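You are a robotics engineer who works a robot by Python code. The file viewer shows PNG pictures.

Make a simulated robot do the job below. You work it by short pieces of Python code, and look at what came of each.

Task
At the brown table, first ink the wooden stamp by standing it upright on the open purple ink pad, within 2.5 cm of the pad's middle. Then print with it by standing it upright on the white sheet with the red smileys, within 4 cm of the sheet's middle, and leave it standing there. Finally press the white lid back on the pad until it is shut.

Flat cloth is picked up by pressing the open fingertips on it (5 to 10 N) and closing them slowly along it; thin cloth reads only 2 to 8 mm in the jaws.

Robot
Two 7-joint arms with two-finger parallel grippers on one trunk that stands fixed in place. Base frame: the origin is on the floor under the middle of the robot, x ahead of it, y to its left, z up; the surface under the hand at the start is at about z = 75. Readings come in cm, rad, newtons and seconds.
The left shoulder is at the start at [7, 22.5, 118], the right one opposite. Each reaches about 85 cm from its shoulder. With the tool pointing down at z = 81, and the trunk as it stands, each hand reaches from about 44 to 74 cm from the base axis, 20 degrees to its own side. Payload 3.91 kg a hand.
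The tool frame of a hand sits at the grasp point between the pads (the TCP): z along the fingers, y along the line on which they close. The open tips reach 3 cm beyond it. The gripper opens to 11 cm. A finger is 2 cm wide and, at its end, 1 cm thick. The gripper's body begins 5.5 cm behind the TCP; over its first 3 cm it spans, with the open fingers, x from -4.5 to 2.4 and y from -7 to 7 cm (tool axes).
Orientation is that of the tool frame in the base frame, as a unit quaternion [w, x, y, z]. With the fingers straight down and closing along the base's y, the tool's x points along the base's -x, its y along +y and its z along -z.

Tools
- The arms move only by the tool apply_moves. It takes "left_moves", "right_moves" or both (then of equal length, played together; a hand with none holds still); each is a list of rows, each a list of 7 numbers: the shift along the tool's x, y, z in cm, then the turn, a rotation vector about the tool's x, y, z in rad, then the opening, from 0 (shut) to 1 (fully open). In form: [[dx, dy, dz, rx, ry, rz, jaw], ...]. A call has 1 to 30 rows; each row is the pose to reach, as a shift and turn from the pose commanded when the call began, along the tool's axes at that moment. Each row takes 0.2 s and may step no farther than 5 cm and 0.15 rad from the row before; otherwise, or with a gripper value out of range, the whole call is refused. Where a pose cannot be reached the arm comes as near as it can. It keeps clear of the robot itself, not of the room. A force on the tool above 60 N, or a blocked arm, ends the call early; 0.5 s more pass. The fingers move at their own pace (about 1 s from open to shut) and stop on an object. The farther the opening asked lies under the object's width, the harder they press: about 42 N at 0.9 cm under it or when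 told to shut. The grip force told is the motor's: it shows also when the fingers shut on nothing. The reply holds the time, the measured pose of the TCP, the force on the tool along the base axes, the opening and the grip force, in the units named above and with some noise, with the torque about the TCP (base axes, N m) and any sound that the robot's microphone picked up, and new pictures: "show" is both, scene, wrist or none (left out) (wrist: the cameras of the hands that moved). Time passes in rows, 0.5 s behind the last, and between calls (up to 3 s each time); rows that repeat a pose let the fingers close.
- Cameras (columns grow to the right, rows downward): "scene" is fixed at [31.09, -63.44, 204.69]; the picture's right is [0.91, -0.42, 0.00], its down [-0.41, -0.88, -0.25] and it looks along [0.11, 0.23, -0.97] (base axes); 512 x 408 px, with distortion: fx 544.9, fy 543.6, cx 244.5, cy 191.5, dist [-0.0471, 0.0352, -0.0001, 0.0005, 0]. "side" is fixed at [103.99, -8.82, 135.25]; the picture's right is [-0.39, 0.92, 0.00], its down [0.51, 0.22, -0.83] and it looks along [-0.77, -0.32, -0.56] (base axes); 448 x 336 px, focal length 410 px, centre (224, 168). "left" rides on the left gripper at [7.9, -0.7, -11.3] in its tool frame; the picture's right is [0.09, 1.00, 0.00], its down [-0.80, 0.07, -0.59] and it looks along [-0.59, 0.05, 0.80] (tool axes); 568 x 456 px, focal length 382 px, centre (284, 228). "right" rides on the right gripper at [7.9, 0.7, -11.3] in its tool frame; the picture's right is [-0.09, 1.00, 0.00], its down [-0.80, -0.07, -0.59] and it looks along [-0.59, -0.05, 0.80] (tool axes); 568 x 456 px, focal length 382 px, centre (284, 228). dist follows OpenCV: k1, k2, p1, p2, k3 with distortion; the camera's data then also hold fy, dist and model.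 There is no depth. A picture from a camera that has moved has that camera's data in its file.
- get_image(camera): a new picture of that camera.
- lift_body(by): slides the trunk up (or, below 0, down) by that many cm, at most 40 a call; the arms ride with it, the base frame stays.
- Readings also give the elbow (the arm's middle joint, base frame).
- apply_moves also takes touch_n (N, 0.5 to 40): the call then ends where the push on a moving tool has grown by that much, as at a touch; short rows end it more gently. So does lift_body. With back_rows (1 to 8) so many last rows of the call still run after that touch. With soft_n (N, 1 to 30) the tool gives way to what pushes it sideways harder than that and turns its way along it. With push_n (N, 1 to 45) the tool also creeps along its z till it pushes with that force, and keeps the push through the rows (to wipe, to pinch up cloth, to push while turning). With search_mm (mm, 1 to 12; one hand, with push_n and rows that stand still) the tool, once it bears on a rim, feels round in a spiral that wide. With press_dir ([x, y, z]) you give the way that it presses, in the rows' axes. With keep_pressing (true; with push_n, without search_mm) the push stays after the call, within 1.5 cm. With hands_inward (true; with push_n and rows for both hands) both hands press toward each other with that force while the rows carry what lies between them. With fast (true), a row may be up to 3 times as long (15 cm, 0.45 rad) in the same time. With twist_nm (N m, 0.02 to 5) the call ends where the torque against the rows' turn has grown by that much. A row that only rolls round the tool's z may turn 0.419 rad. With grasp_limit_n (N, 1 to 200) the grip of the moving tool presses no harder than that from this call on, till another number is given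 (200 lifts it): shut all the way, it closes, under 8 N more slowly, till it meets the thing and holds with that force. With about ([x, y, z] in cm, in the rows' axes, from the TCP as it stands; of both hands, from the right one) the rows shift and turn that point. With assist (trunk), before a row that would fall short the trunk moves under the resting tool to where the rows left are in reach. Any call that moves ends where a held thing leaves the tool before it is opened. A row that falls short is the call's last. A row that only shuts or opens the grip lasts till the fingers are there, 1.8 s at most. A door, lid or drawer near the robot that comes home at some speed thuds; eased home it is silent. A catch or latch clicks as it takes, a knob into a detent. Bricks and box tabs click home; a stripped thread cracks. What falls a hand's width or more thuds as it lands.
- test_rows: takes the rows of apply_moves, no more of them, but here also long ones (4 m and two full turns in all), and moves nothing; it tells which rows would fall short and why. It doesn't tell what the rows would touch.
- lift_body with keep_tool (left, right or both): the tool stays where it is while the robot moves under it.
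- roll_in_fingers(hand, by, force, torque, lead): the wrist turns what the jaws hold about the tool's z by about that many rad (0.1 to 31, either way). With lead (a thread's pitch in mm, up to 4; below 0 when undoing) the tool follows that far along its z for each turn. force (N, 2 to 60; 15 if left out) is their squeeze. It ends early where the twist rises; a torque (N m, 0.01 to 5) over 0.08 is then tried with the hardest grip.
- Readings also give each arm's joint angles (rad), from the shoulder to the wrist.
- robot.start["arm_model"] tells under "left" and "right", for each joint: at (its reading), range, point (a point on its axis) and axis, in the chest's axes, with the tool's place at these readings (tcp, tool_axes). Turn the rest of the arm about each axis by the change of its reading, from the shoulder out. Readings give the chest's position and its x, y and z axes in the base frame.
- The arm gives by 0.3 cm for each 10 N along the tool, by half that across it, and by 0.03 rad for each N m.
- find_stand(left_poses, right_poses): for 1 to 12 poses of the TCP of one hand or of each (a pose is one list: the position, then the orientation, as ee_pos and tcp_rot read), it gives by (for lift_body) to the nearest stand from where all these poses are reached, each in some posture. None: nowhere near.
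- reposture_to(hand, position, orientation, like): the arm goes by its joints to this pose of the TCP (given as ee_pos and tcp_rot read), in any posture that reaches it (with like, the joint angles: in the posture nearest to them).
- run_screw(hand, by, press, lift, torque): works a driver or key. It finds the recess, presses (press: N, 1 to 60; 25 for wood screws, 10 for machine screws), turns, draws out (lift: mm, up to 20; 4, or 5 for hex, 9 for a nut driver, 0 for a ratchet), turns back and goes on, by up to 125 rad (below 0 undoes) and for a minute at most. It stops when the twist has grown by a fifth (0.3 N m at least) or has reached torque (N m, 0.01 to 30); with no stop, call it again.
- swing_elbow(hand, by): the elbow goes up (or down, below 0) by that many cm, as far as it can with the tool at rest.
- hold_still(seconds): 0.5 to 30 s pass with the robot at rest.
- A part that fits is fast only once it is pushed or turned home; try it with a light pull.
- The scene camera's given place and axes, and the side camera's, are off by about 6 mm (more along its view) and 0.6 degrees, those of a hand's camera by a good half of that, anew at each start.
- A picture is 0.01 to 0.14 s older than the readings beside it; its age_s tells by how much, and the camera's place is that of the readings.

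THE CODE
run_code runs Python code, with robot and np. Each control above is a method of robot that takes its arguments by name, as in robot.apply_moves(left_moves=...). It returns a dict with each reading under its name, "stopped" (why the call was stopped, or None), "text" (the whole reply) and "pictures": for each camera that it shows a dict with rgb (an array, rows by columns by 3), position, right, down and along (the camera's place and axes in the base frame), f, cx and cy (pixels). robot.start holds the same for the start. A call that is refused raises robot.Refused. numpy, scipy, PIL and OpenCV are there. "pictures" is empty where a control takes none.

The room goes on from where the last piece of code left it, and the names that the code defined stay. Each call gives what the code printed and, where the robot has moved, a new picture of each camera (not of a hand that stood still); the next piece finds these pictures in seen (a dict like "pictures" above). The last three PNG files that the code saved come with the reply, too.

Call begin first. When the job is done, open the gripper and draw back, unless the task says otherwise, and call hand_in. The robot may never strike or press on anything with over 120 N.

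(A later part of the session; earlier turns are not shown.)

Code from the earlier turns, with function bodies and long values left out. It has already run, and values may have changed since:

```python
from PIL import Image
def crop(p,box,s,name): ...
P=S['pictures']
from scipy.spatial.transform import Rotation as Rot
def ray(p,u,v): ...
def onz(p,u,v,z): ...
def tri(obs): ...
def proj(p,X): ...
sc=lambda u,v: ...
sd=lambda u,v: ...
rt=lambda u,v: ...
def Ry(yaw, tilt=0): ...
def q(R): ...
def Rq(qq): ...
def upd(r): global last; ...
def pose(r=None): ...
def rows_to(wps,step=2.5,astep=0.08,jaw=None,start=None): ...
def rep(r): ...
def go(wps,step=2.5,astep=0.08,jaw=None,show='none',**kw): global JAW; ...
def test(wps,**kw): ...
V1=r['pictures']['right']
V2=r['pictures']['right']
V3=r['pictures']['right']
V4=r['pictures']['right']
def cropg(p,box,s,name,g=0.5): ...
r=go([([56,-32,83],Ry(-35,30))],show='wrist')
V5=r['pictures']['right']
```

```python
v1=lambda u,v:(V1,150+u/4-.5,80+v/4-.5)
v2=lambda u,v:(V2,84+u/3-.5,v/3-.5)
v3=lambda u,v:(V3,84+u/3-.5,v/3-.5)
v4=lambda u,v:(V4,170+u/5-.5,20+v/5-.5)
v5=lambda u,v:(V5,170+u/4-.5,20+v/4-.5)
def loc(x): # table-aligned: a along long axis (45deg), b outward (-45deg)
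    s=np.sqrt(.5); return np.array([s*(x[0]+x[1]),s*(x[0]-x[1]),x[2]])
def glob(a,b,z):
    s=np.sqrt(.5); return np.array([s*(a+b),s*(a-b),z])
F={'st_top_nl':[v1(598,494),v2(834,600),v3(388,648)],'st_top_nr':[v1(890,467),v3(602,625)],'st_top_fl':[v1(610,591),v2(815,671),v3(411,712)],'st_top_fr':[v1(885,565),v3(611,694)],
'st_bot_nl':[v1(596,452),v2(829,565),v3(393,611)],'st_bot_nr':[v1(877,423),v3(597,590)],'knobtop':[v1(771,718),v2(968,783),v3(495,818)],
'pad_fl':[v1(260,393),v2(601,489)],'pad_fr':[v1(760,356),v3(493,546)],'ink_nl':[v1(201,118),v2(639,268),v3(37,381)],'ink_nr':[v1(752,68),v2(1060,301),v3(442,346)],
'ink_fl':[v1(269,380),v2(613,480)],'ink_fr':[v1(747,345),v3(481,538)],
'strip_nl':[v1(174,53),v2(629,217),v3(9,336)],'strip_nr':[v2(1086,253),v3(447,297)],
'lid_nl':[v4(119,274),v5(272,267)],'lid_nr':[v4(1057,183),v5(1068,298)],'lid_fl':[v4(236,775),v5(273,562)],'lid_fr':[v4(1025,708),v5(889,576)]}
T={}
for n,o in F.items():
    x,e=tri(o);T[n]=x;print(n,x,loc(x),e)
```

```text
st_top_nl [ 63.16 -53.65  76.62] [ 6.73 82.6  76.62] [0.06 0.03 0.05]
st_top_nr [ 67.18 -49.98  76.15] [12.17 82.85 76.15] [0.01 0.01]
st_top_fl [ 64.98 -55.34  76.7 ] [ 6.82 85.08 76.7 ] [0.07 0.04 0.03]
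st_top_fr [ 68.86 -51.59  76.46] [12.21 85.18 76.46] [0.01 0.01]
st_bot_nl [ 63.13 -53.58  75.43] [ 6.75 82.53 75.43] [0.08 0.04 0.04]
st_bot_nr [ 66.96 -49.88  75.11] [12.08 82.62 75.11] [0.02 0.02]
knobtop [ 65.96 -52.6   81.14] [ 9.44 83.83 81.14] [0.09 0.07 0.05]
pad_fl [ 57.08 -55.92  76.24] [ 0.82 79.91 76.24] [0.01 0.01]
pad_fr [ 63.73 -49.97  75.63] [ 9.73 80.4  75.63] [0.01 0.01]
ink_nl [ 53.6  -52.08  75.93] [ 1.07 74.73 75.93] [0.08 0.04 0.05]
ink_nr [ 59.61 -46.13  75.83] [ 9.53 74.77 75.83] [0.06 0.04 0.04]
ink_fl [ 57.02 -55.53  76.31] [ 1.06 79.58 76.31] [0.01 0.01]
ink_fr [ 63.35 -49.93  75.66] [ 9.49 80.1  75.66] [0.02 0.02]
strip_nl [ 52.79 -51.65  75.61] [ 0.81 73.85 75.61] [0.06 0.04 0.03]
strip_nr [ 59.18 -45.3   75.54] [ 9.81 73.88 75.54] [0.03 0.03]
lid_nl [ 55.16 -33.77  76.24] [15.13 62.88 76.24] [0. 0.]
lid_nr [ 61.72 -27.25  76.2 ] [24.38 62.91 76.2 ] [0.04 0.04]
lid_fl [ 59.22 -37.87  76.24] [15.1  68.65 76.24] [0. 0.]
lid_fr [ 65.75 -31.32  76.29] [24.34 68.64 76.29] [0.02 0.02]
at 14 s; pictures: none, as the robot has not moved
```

```python
kn,e=tri([v1(767,675),v3(496,782),v2(960,748)]);print(kn,e)
print('knob dia',135/4/382*((kn-V1['position'])@V1['along']))
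RS=Ry(-35,20)
kn=np.array([66.02,-52.62,80.0])
G=kn-RS[:,2]*1.2
wp=[([58,-40,88],Ry(-35,20)),(G-RS[:,2]*6,RS)]
test(wp+[(G,RS),(G+[0,0,4],RS),(G+[-7.8,1.6,4],RS),(G+[-7.8,1.6,1],RS)])
r=go(wp,jaw=0.5,show='wrist');V6=r['pictures']['right']
print(proj(V6,kn))
cropg(V6,(184,80,384,280),5,'a.png',0.8)
```

```text
[ 65.92 -52.54  80.2 ] [0.09 0.03 0.07]
knob dia 2.360368966491443
every row is in reach
t 17.1 stopped None pos [ 64.11 -51.38  86.76] z-axis [ 0.28 -0.2  -0.94] y-axis [ 0.58  0.82 -0.  ] F [-0.2, -0.4, -0.1] M [-0.01, 0.0, 0.02] w 5.52 gf 0.1 elbow [27.26, -41.97, 113.02] j [-1.002, 2.398, 0.695, 0.963, -1.14, 0.347, 2.398] chest [0.46, -0.22, 102.02]
[288.44 135.01]
at 17 s; pictures: scene, right, side, a.png
```

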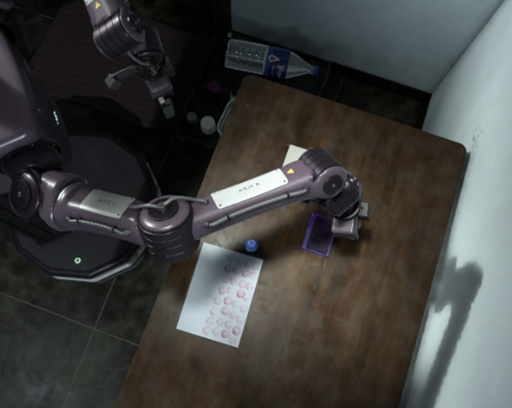

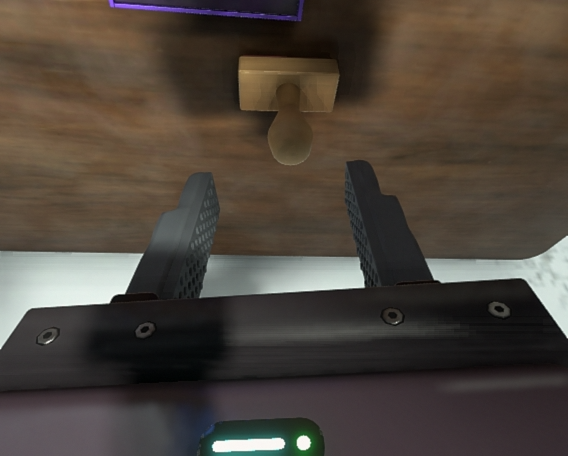

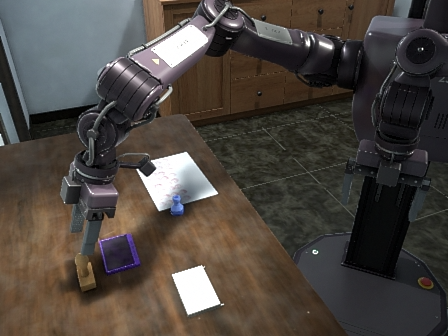

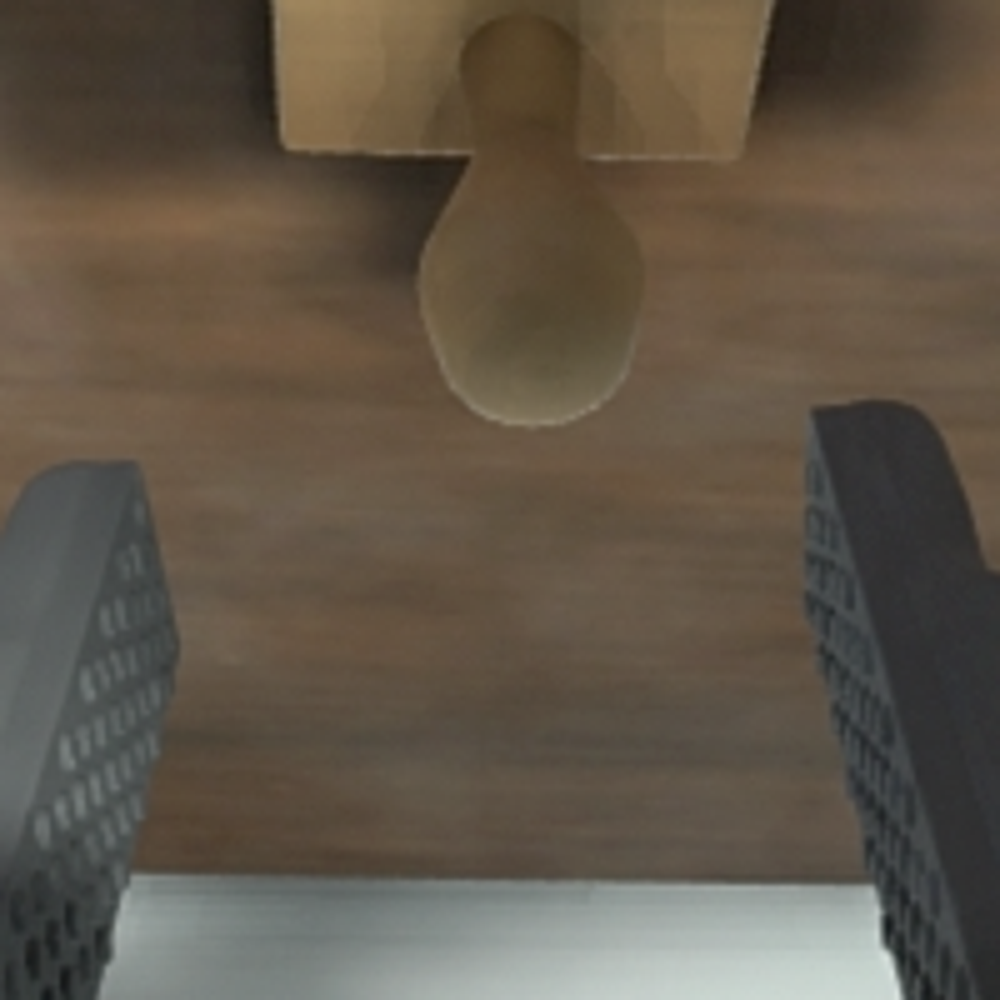

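```python
p,R=pose()
for x in (1,0.75,-0.75,-1):
  print(x,[proj(V6,p+R@np.array([x,s*2.76,3])) for s in (-1,1)])
print('obs near',(184+136/5-.5,80+463/5-.5),(184+812/5-.5,80+410/5-.5),'far',(184+180/5-.5,80+645/5-.5),(184+806/5-.5,80+600/5-.5))
r=go([(G,RS)],step=1.5,jaw=0.45,show='wrist',touch_n=5);V7=r['pictures']['right']
print(G,proj(V7,kn))
cropg(V7,(184,80,384,280),5,'a.png',0.8)
```

```text
1 [array([219.6, 162.2]), array([352.87, 151.54])]
0.75 [array([220.71, 167.58]), array([352.75, 157.11])]
-0.75 [array([226.94, 197.87]), array([352.05, 188.46])]
-1 [array([227.91, 202.62]), array([351.95, 193.36])]
obs near (210.7, 172.1) (345.9, 161.5) far (219.5, 208.5) (344.7, 199.5)
t 20.0 stopped None pos [ 65.29 -52.37  81.02] z-axis [ 0.28 -0.2  -0.94] y-axis [0.57 0.82 0.  ] F [0.2, 0.0, 0.2] M [0.01, 0.03, 0.02] w 4.94 gf 0.0 elbow [29.09, -40.91, 110.29] j [-1.138, 2.44, 0.637, 0.876, -0.988, 0.401, 2.44] chest [0.44, -0.28, 101.83]
[ 65.68 -52.38  81.13] [287.68 204.28]
at 20 s; pictures: scene, right, side, a.png
```

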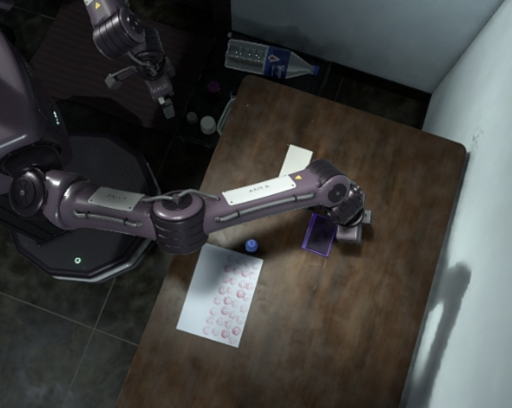

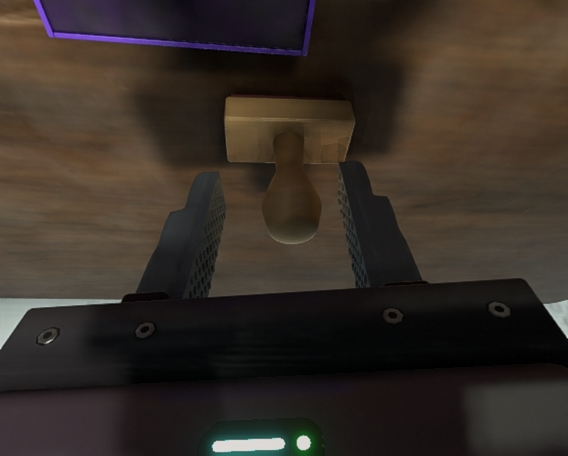

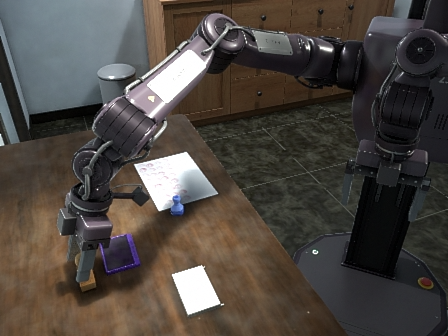

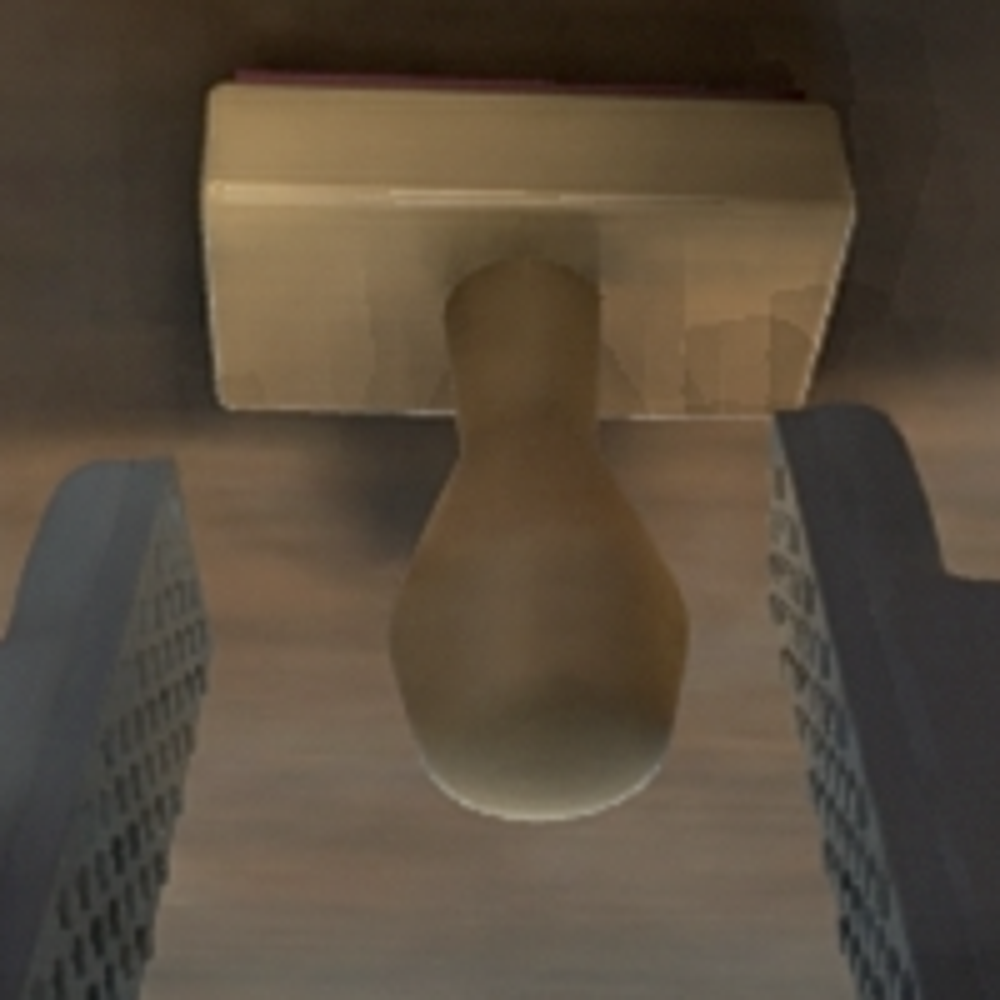

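```python
from scipy.optimize import least_squares
v6=lambda u,v:(V6,184+u/5-.5,80+v/5-.5)
v7=lambda u,v:(V7,184+u/5-.5,80+v/5-.5)
F['st_top_fl']+= [v6(282,150),v7(219,408)]
F['st_top_fr']+= [v6(742,160)]
F['st_top_nl']+= [v7(200,190)]
F['st_top_nr']+= [v7(856,208)]
F['st_bot_nl']+= [v7(210,84)]
F['st_bot_nr']+= [v7(836,106)]
F['knob']=[v1(767,675),v3(496,782),v2(960,748),v6(532,285),v7(540,635)]
F['pad_fl']+=[(V7,49,37),(V6,111,7)]
F['pad_fr']+=[(V7,308,55),(V6,301,21),(V5,176,233)]
F['strip_nl']+=[(V5,23,192)]
F['strip_nr']+=[(V4,158,237)]
F['pad_fr']+=[]
F['dot']=[v2(351,80),(V1,99,33),(P['right'],246.5,182.6)]
F['sheet1']=[rt(313,245)]
del F['sheet1']
def camR(p): return np.stack([p['right'],p['down'],p['along']],1)
def corr(p,c):
    Rc=camR(p); Rn=Rc@Rot.from_rotvec(c[:3]).as_matrix()
    d=dict(p); d['position']=p['position']+Rc@c[3:6]; d['right'],d['down'],d['along']=Rn.T; return d
p,R=pose()
CT=dict(V7); CT['position']=R.T@(V7['position']-p); CT['right'],CT['down'],CT['along']=(R.T@camR(V7)).T
print(CT['position'],CT['right'],CT['along'])
# finger tip inner corners: (width, side, near/far, u,v)
FT=[(5.52,-1,1,210.7,172.1),(5.52,1,1,345.9,161.5),(5.52,-1,-1,219.5,208.5),(5.52,1,-1,344.7,199.5),
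    (10.98,-1,1,84+192/3-.5,532/3-.5),(10.98,1,1,84+986/3-.5,470/3-.5),(10.98,-1,-1,84+231/3-.5,640/3-.5),(10.98,1,-1,84+972/3-.5,590/3-.5)]
def BA(F):
    names=list(F); views=[]
    for n in names:
        for o in F[n]:
            if not any(o[0] is v for v in views): views.append(o[0])
    vi=lambda p:[i for i,v in enumerate(views) if v is p][0]
    x0=np.concatenate([np.zeros(6),[0.9,3.0,0],np.zeros(6*len(views))]+[tri(F[n])[0] for n in names])
    nv=len(views)
    def res(x):
        c=x[:6];hw,tz,dw=x[6:9];pv=x[9:9+6*nv].reshape(-1,6);X=x[9+6*nv:].reshape(-1,3)
        cams=[corr(corr(v,pv[i]),c) for i,v in enumerate(views)]
        out=[c[:3]/0.006,c[3:]/0.3,[(hw-.9)/.2,(tz-3)/.08,dw/.05],(pv[:,:3]/0.002).ravel(),(pv[:,3:]/0.05).ravel()]
        ct=corr(CT,c)
        for w,s,nf,u,v in FT: out.append((proj(ct,[nf*hw,s*(w/2+dw),tz])-[u,v])/0.8)
        for n,Xn in zip(names,X):
            for p,u,v in F[n]: out.append((proj(cams[vi(p)],Xn)-[u,v])/0.6)
        return np.concatenate(out)
    s=least_squares(res,x0,loss='soft_l1')
    x=s.x
    print('cost',s.cost,'n',len(s.fun),'max',np.abs(s.fun).max(),'rot deg',np.degrees(x[:3]),'t',x[3:6],'finger',x[6:9])
    return x[:6],dict(zip(names,x[9+6*nv:].reshape(-1,3)))
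CC,T=BA(F)
for n in T: print(n,T[n],loc(T[n]))
print('knob in tool',R.T@(T['knob']-p))
```

```text
[  7.67   0.79 -11.23] [-0.09  1.    0.  ] [-0.59 -0.05  0.8 ]
cost 68.74815028826062 n 207 max 54.76704390604648 rot deg [ 0.04  0.17 -0.17] t [ 0.04 -0.42 -0.43] finger [0.93 2.99 0.04]
st_top_nl [ 62.95 -53.24  76.42] [ 6.87 82.16 76.42]
st_top_nr [ 66.79 -49.34  76.21] [12.34 82.12 76.21]
st_top_fl [ 64.77 -54.91  76.5 ] [ 6.97 84.62 76.5 ]
st_top_fr [ 68.4  -50.89  76.56] [12.38 84.35 76.56]
st_bot_nl [ 62.89 -53.15  75.24] [ 6.89 82.05 75.24]
st_bot_nr [ 66.58 -49.26  75.16] [12.25 81.91 75.16]
knobtop [ 65.75 -52.14  80.99] [ 9.62 83.36 80.99]
pad_fl [ 56.99 -55.72  75.71] [ 0.9  79.7  75.71]
pad_fr [ 63.32 -49.25  75.76] [ 9.95 79.6  75.76]
ink_nl [ 53.3  -51.69  75.71] [ 1.14 74.24 75.71]
ink_nr [ 59.31 -45.65  75.66] [ 9.66 74.22 75.66]
ink_fl [ 56.92 -55.31  75.79] [ 1.14 79.36 75.79]
ink_fr [ 62.95 -49.27  75.76] [ 9.67 79.35 75.76]
strip_nl [ 52.48 -51.25  75.42] [ 0.87 73.35 75.42]
strip_nr [ 58.85 -44.83  75.37] [ 9.91 73.32 75.37]
lid_nl [ 54.9  -33.47  75.86] [15.15 62.48 75.86]
lid_nr [ 61.6  -26.81  75.75] [24.61 62.52 75.75]
lid_fl [ 59.09 -37.68  75.8 ] [15.14 68.42 75.8 ]
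lid_fr [ 65.79 -30.98  75.79] [24.62 68.43 75.79]
knob [ 65.69 -52.07  80.01] [ 9.63 83.27 80.01]
dot [ 47.47 -53.54  75.01] [-4.29 71.42 75.01]
knob in tool [0.2  0.47 1.01]
at 20 s; pictures: none, as the robot has not moved
```

```python
for n in F:
    e=tri([(corr(p_,CC),u,v) for p_,u,v in F[n]])[1]
    if e.max()>0.1: print(n,e)
p,R=pose()
r=upd(robot.apply_moves(right_moves=[[0.1,0.45,0,0,0,0,0.32]]*3,show='wrist'));rep(r);V8=r['pictures']['right']
p,R=pose();print(R.T@(V8['position']-p),'knob in tool',R.T@(T['knob']-p))
cropg(V8,(184,80,384,280),5,'a.png',0.8)
```

```text
dot [0.59 1.18 0.59]
t 20.7 stopped None pos [ 65.62 -51.81  81.07] z-axis [ 0.28 -0.2  -0.94] y-axis [ 0.57  0.82 -0.  ] F [0.4, 0.6, 0.3] M [-0.02, -0.05, 0.0] w 3.52 gf 0.0 elbow [29.23, -40.43, 110.18] j [-1.141, 2.45, 0.641, 0.871, -0.991, 0.403, 2.447] chest [0.42, -0.28, 101.83]
[  7.71   0.55 -11.2 ] knob in tool [ 0.17 -0.17  1.07]
at 21 s; pictures: scene, right, side, a.png
```

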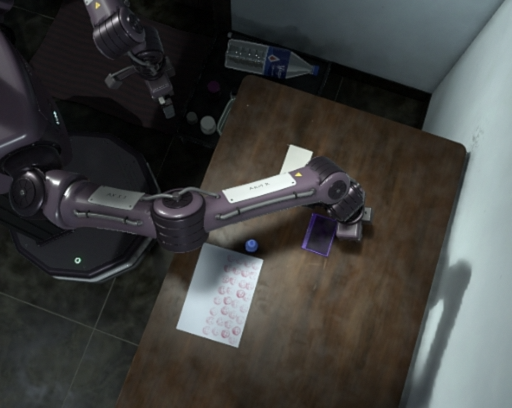

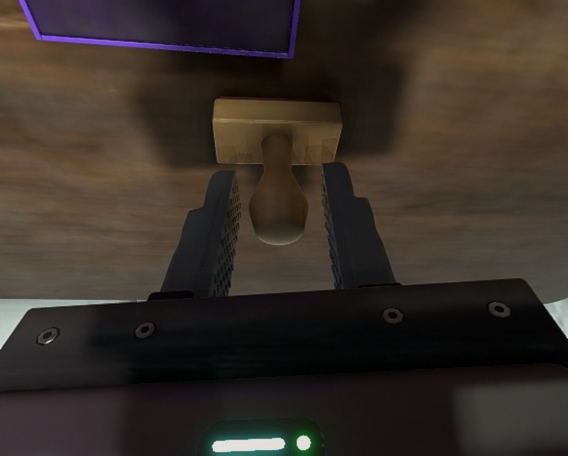

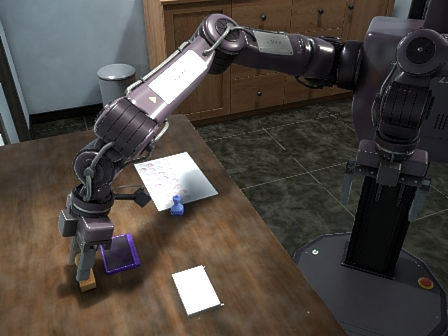

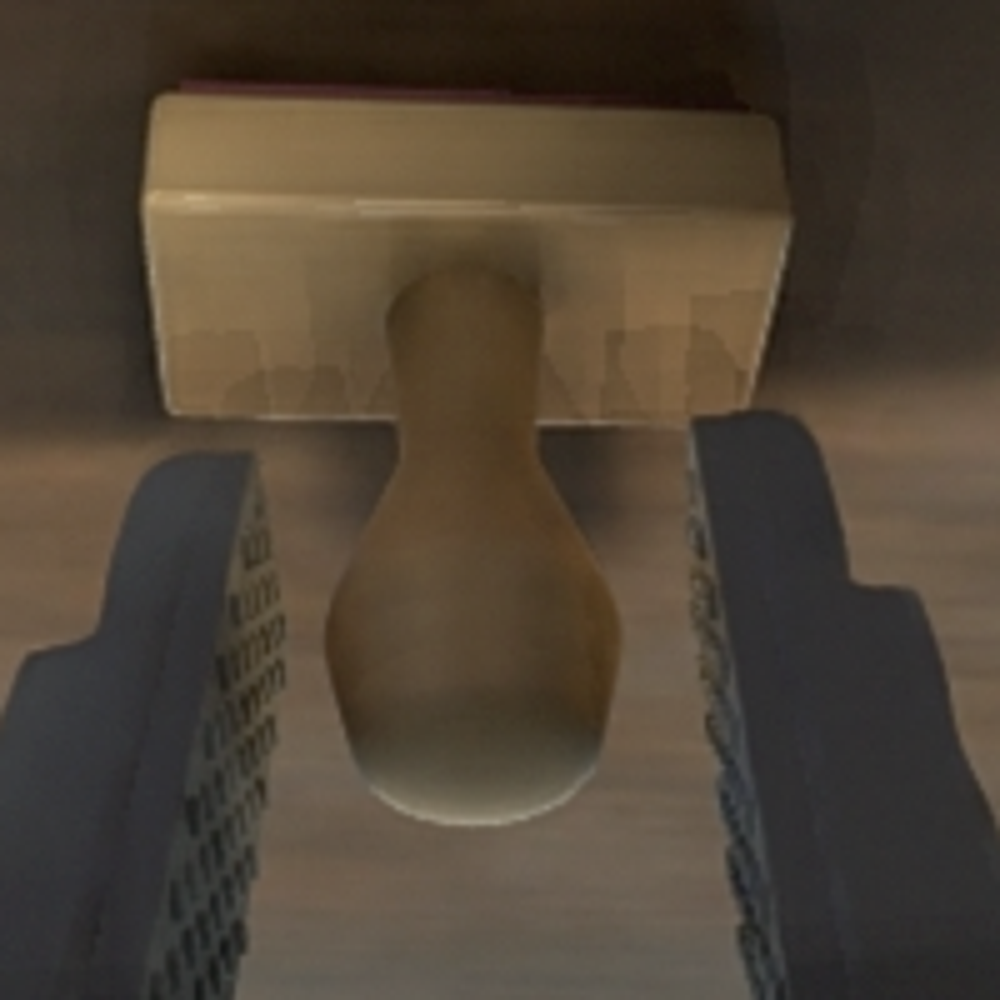

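```python
r=upd(robot.apply_moves(right_moves=[[0,-0.1,0,0,0,0,0.32]]*2));
r=upd(robot.apply_moves(right_moves=[[0,0,0,0,0,0,0.0]]*2,grasp_limit_n=15,show='wrist'));rep(r);JAW=0.0
V9=r['pictures']['right'];cropg(V9,(184,80,384,280),5,'a.png',0.8)
PG,RG=pose()
```

```text
t 23.6 stopped None pos [ 65.6  -52.    81.16] z-axis [ 0.28 -0.19 -0.94] y-axis [0.57 0.82 0.  ] F [-0.4, 0.0, 0.6] M [-0.04, 0.0, 0.02] w 2.18 gf 12.7 elbow [29.49, -40.84, 110.4] j [-1.14, 2.447, 0.641, 0.873, -0.99, 0.403, 2.443] chest [0.43, -0.28, 101.84]
at 24 s; pictures: scene, right, side, a.png
```

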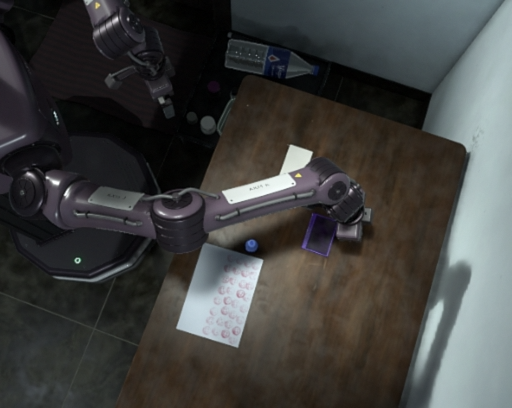

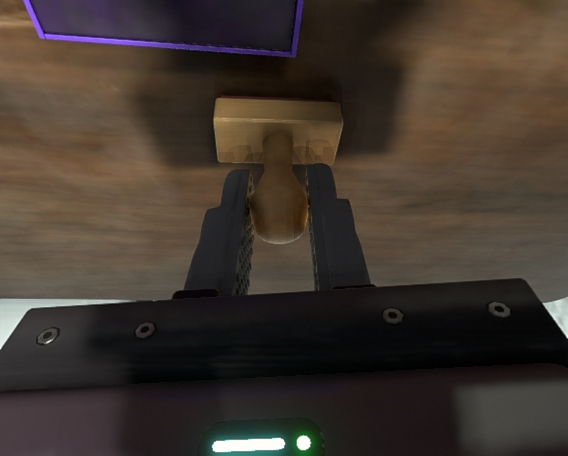

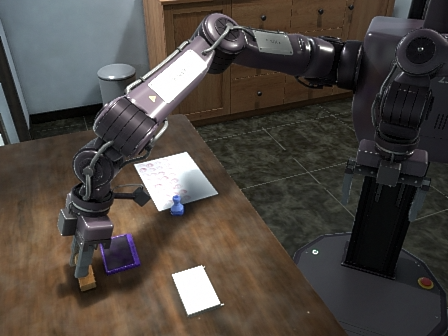

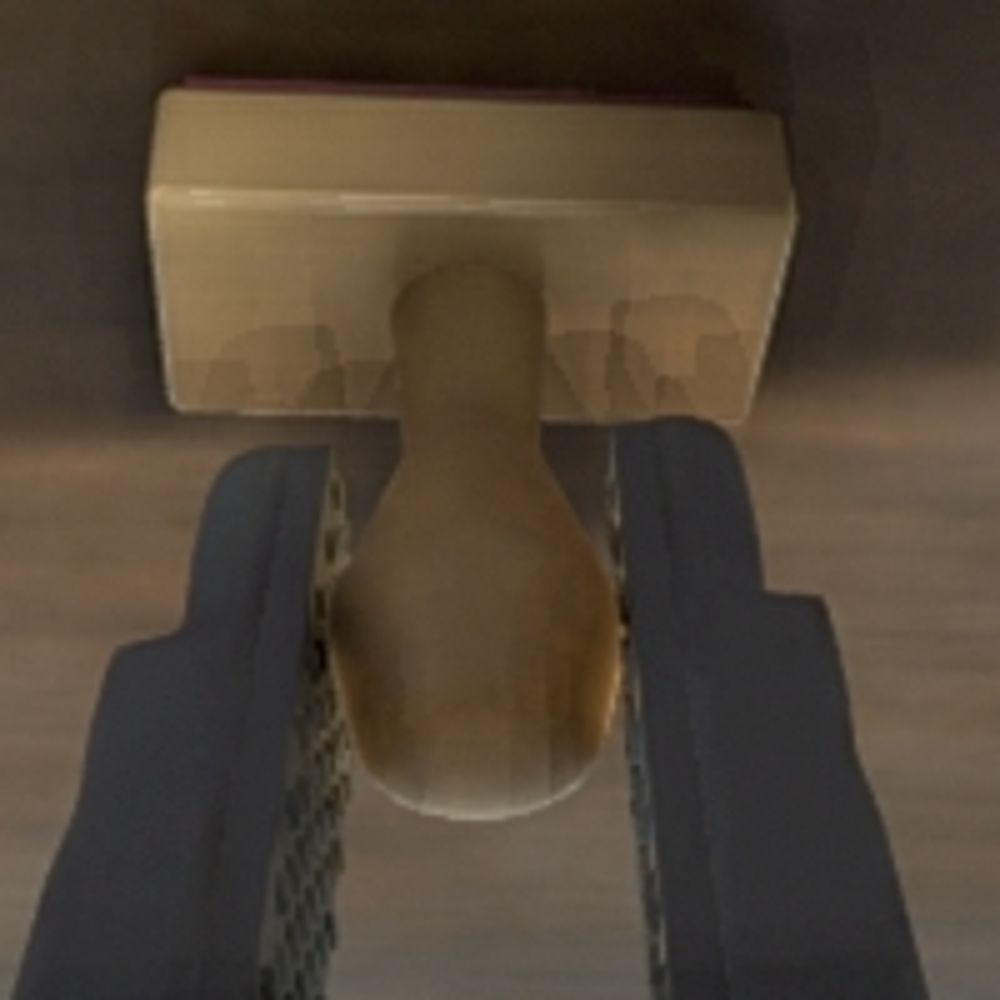

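```python
def rel(ds,step=2.0,**kw):
    p,R=pose(); return go([(p+np.array(d,float),R) for d in ds],step=step,**kw)
d=glob(5.4,76.7,0)-glob(9.63,83.27,0);print(d)
r=rel([[0,0,3.5],d+[0,0,3.5],d+[0,0,2]],step=1.2,show='wrist')
V10=r['pictures']['right'];cropg(V10,(144,40,424,280),4,'a.png',0.8)
```

```text
[-7.64  1.65  0.  ]
t 26.4 stopped None pos [ 57.98 -50.24  83.21] z-axis [ 0.28 -0.19 -0.94] y-axis [0.57 0.82 0.  ] F [0.2, -1.0, 1.0] M [0.03, -0.04, 0.0] w 2.18 gf 12.6 elbow [21.47, -46.45, 113.05] j [-0.841, 2.187, 0.616, 1.353, -1.108, 0.18, 2.506] chest [0.39, -0.3, 101.83]
at 26 s; pictures: scene, right, side, a.png
```

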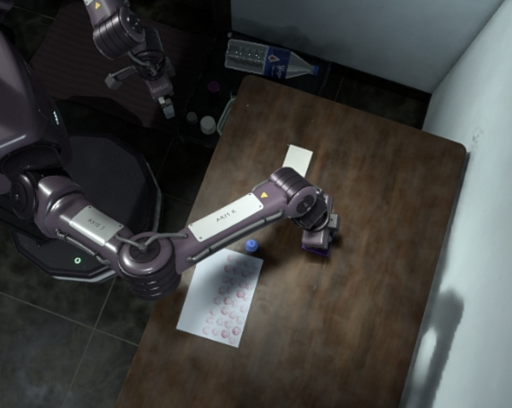

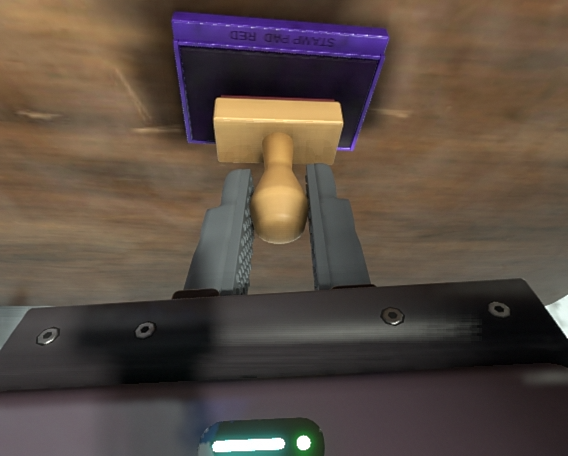

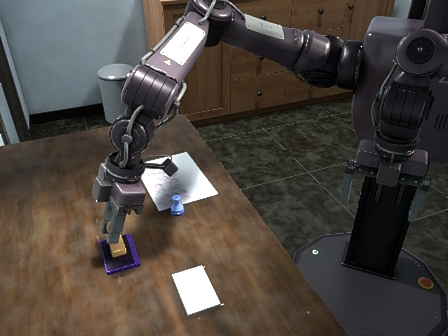

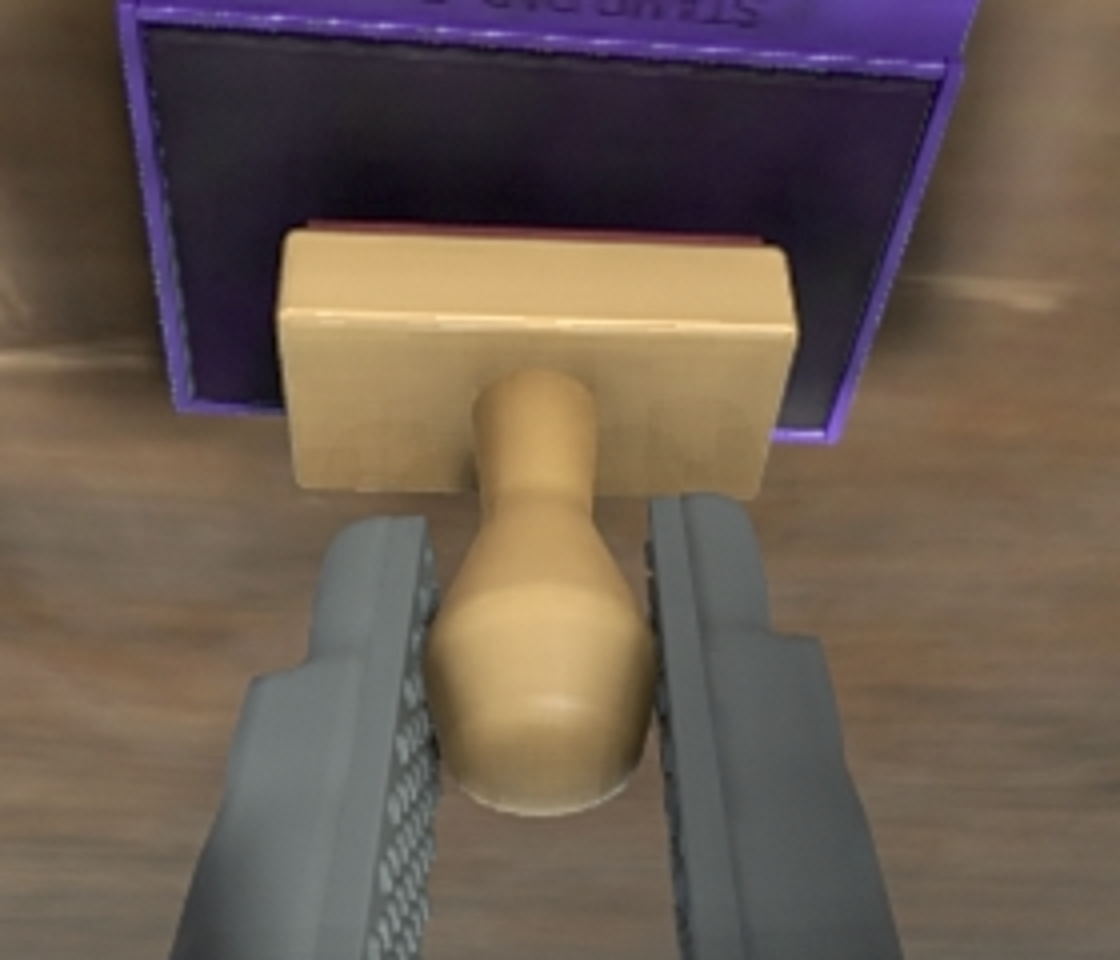

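```python
r=rel([[0,0,-1.8]],step=0.1,touch_n=3,show='wrist')
r=upd(robot.hold_still(seconds=1.0));rep(r)
V11=robot.get_image(camera='right')['pictures']['right'];cropg(V11,(144,10,424,250),4,'a.png',0.8)
```

```text
t 29.5 stopped stopped in row 13 (right hand): the force on the tool changed by as much as was asked; the commanded pose now lies on the row's line, as far along as the tool got pos [ 58.09 -50.31  82.19] z-axis [ 0.28 -0.19 -0.94] y-axis [0.57 0.82 0.  ] F [-1.7, 0.4, 1.1] M [-0.01, 0.02, 0.0] w 2.18 gf 12.7 elbow [21.76, -46.36, 112.81] j [-0.862, 2.185, 0.614, 1.354, -1.086, 0.173, 2.513] chest [0.39, -0.22, 101.84]
t 30.5 stopped None pos [ 58.1  -50.17  82.08] z-axis [ 0.28 -0.19 -0.94] y-axis [0.57 0.82 0.  ] F [0.1, 1.2, 0.1] M [-0.01, 0.0, 0.03] w 2.18 gf 12.6 elbow [21.73, -46.45, 112.19] j [-0.86, 2.183, 0.614, 1.36, -1.087, 0.169, 2.515] chest [0.4, -0.22, 101.84]
at 30 s; pictures: scene, right, side, a.png
```

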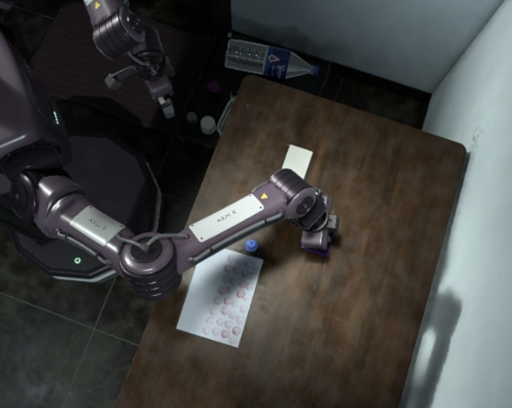

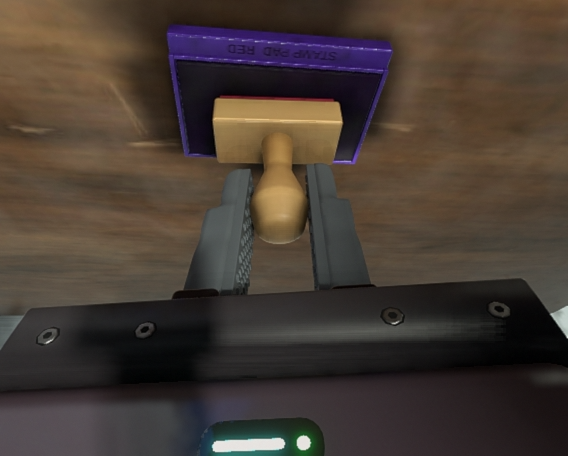

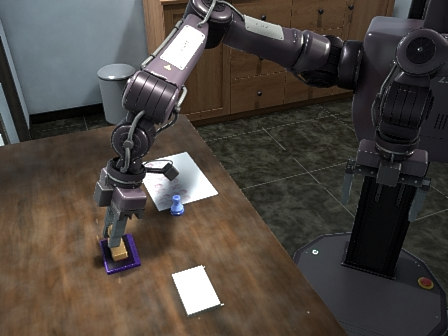

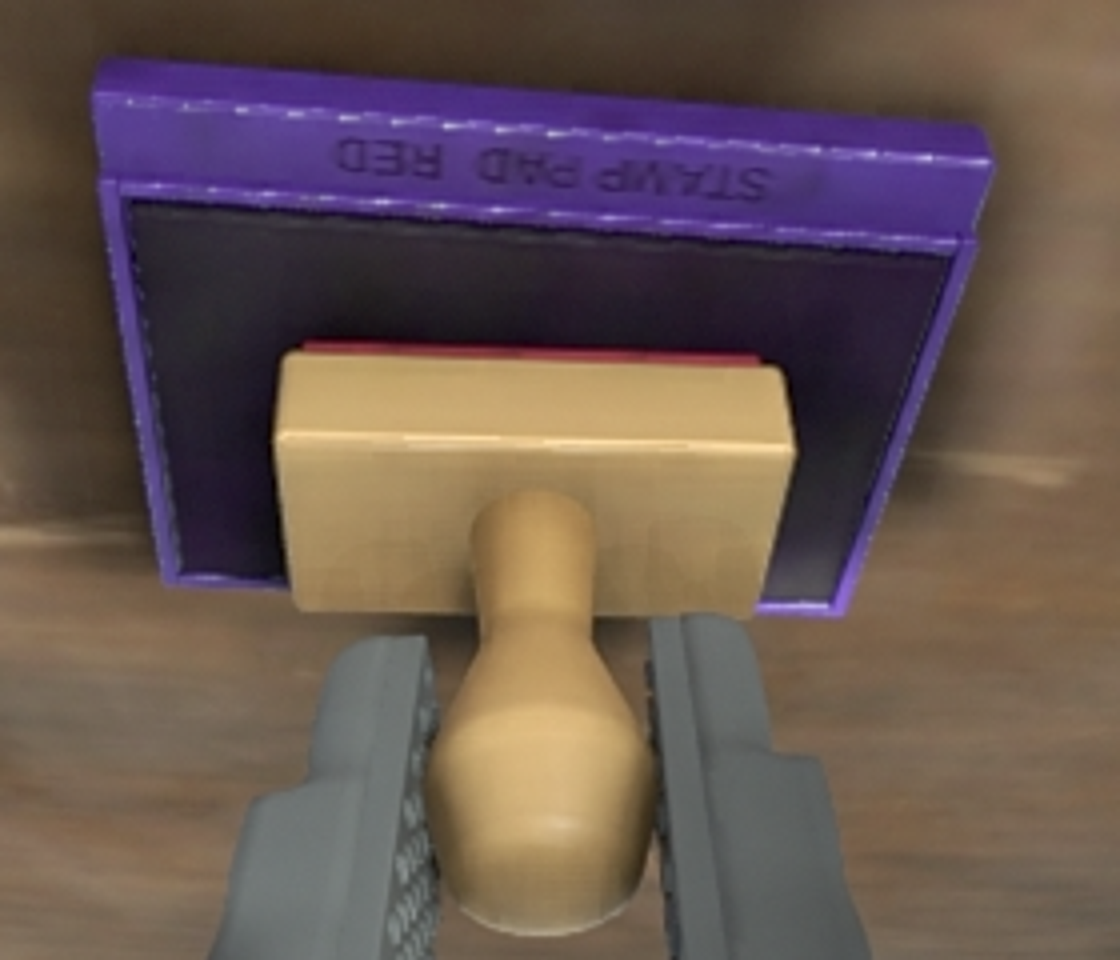

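```python
r=rel([[0,0,-0.2]],step=0.1)
r=upd(robot.hold_still(seconds=1.0));rep(r)
r=rel([[0,0,0.12]],step=0.1)
r=upd(robot.apply_moves(right_moves=[[0,0,0,0,0,0,0.36]]*3));rep(r);JAW=0.36
r=upd(robot.hold_still(seconds=2.0));rep(r)
V12=robot.get_image(camera='right')['pictures']['right'];cropg(V12,(144,10,424,250),4,'a.png',0.8)
crop(robot.get_image(camera='side')['pictures']['side'],(70,190,170,290),8,'b.png')
```

```text
t 31.1 stopped None pos [ 58.1  -50.18  82.08] z-axis [ 0.28 -0.19 -0.94] y-axis [0.57 0.82 0.  ] F [0.0, 1.2, 3.1] M [0.01, 0.03, -0.01] w 2.18 gf 12.2 elbow [22.19, -46.38, 112.42] j [-0.862, 2.183, 0.614, 1.356, -1.086, 0.171, 2.513] chest [0.37, -0.2, 101.85]
t 32.1 stopped None pos [ 58.11 -50.19  82.08] z-axis [ 0.28 -0.19 -0.94] y-axis [0.57 0.82 0.  ] F [0.1, 0.4, 2.5] M [-0.03, 0.0, -0.03] w 2.18 gf 12.2 elbow [22.19, -46.38, 112.42] j [-0.862, 2.183, 0.614, 1.356, -1.086, 0.171, 2.513] chest [0.37, -0.2, 101.84]
t 32.8 stopped None pos [ 58.12 -50.21  82.08] z-axis [ 0.28 -0.19 -0.94] y-axis [0.57 0.82 0.  ] F [0.6, 0.3, 1.8] M [0.02, 0.01, 0.03] w 2.18 gf 12.2 elbow [22.19, -46.38, 112.42] j [-0.862, 2.185, 0.614, 1.356, -1.086, 0.173, 2.513] chest [0.38, -0.21, 101.84]
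t 34.0 stopped None pos [ 58.06 -50.29  82.28] z-axis [ 0.28 -0.2  -0.94] y-axis [ 0.57  0.82 -0.  ] F [0.0, 0.1, 0.6] M [-0.02, 0.02, -0.02] w 3.98 gf 0.0 elbow [21.75, -46.35, 112.61] j [-0.862, 2.187, 0.613, 1.356, -1.089, 0.171, 2.515] chest [0.4, -0.24, 101.84]
t 36.0 stopped None pos [ 58.07 -50.28  82.29] z-axis [ 0.28 -0.2  -0.94] y-axis [ 0.57  0.82 -0.  ] F [-0.7, -0.3, 0.3] M [-0.02, -0.02, 0.01] w 3.98 gf 0.2 elbow [21.75, -46.35, 112.61] j [-0.862, 2.187, 0.613, 1.356, -1.087, 0.171, 2.515] chest [0.41, -0.24, 101.84]
at 36 s; pictures: scene, right, side, a.png, b.png
```

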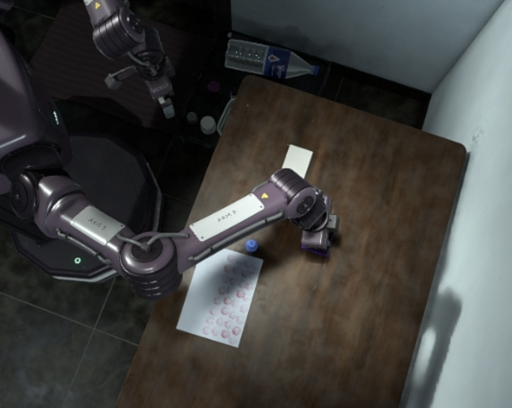

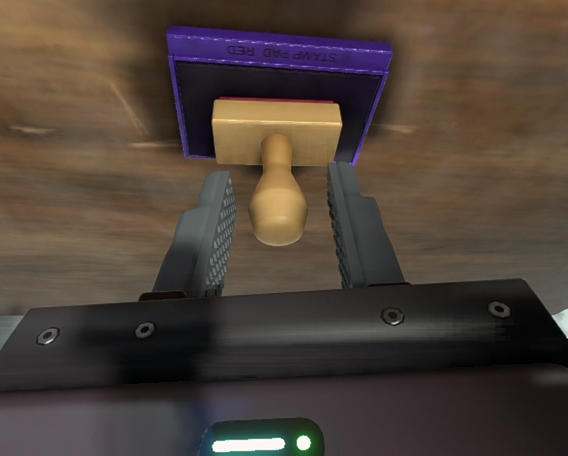

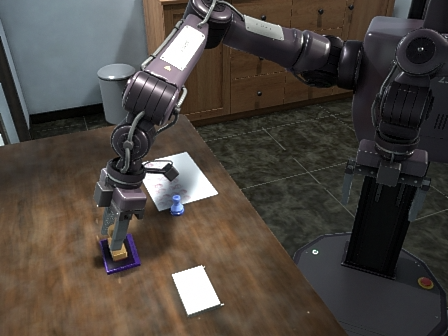

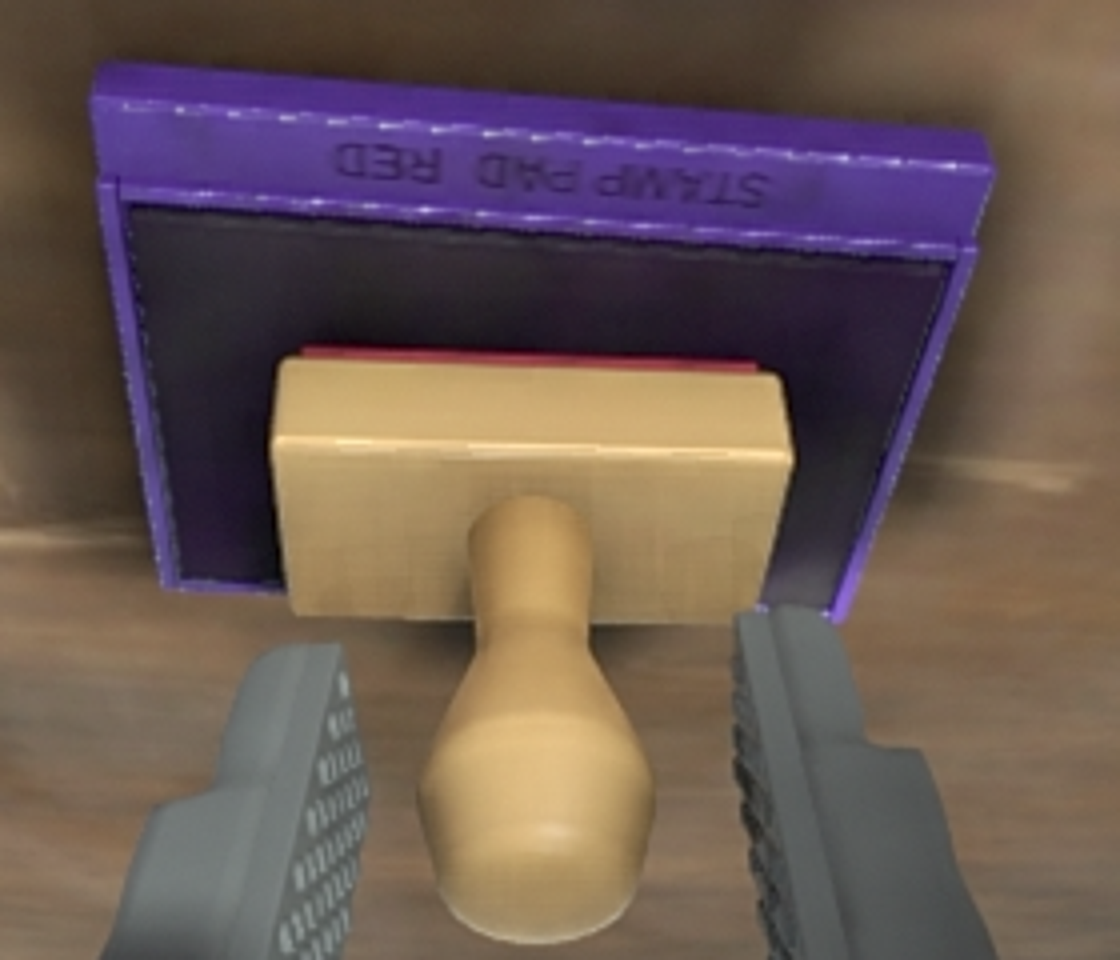

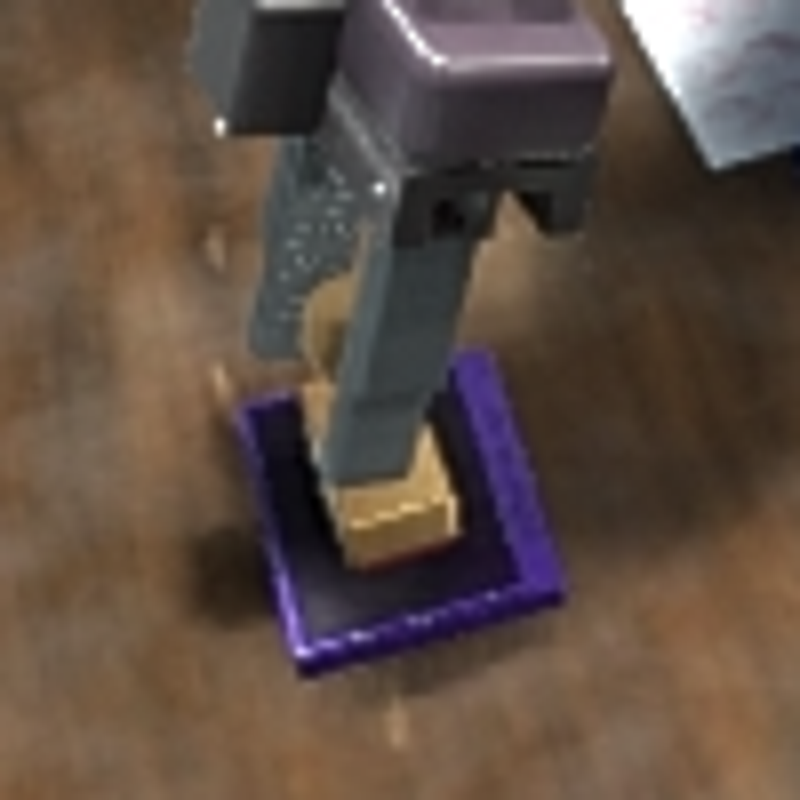

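```python
r=upd(robot.apply_moves(right_moves=[[0,-0.05,0,0,0,0,0.36]]*2))
r=upd(robot.apply_moves(right_moves=[[0,0,0,0,0,0,0.0]]*2,grasp_limit_n=15));rep(r);JAW=0.0
PG2,RG2=pose()
r=rel([[0,0,1],[0,0,7]],step=1.0,show='wrist')
V13=r['pictures']['right']
SH=np.mean([[42.99,-50.18],[28.5,-66.2],[17.28,-56.23],[32.65,-40.15]],0);print(SH)
RZ=lambda a:Rot.from_euler('z',a,degrees=True).as_matrix()
off=np.array([PG[0]-T['knob'][0],PG[1]-T['knob'][1],0]);print(off)
for dy in (0,-10,-20):
    tg=np.array([SH[0],SH[1],0])+RZ(dy)@off
    test([([45,-55,89],RZ(dy/2)@RG2),(tg+[0,0,89],RZ(dy)@RG2),(tg+[0,0,81],RZ(dy)@RG2)])
```

```text
t 38.6 stopped None pos [ 58.   -50.34  82.1 ] z-axis [ 0.28 -0.19 -0.94] y-axis [0.57 0.82 0.  ] F [-0.2, 0.4, 0.2] M [0.02, -0.01, 0.0] w 2.19 gf 12.6 elbow [21.75, -46.35, 112.61] j [-0.862, 2.187, 0.613, 1.351, -1.089, 0.178, 2.51] chest [0.41, -0.24, 101.84]
t 40.4 stopped None pos [ 57.92 -50.07  89.02] z-axis [ 0.28 -0.19 -0.94] y-axis [0.57 0.82 0.  ] F [0.2, -0.1, 0.4] M [-0.04, 0.02, 0.0] w 2.19 gf 12.7 elbow [21.38, -45.45, 115.14] j [-0.738, 2.236, 0.616, 1.306, -1.218, 0.26, 2.461] chest [0.4, -0.22, 101.84]
[ 30.36 -53.19]
[-0.09  0.07  0.  ]
every row is in reach
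every row is in reach
every row is in reach
at 40 s; pictures: scene, right, side
```

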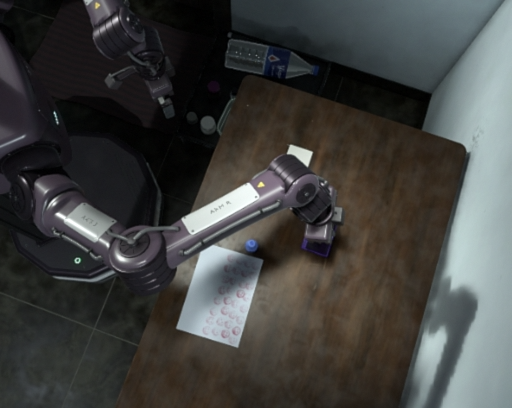

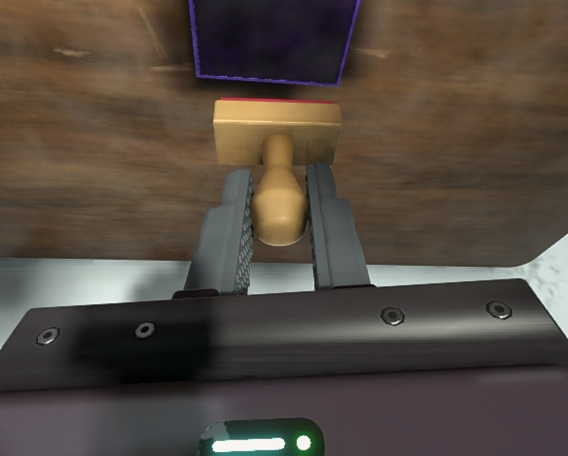

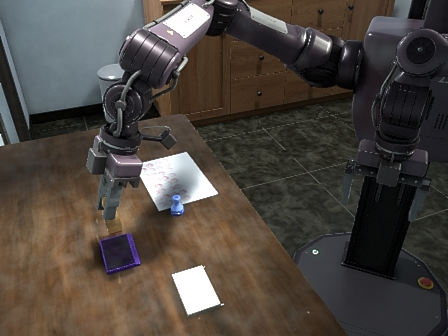

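```python
RSH=RZ(-3)@RG2
tg=np.array([SH[0],SH[1]+0.1,0])+off
r=go([([45,-55,89],RSH),(tg+[0,0,89],RSH),(tg+[0,0,84],RSH)],step=2.0,show='wrist')
V14=r['pictures']['right']
```

```text
t 44.4 stopped None pos [ 30.28 -53.34  83.98] z-axis [ 0.27 -0.21 -0.94] y-axis [0.61 0.79 0.  ] F [0.9, 0.1, -0.6] M [-0.02, -0.03, -0.01] w 2.19 gf 12.2 elbow [-4.85, -46.37, 115.56] j [0.778, 2.279, -0.906, 2.218, -1.031, 0.115, 2.452] chest [0.13, -0.25, 101.86]
at 44 s; pictures: scene, right, side
```

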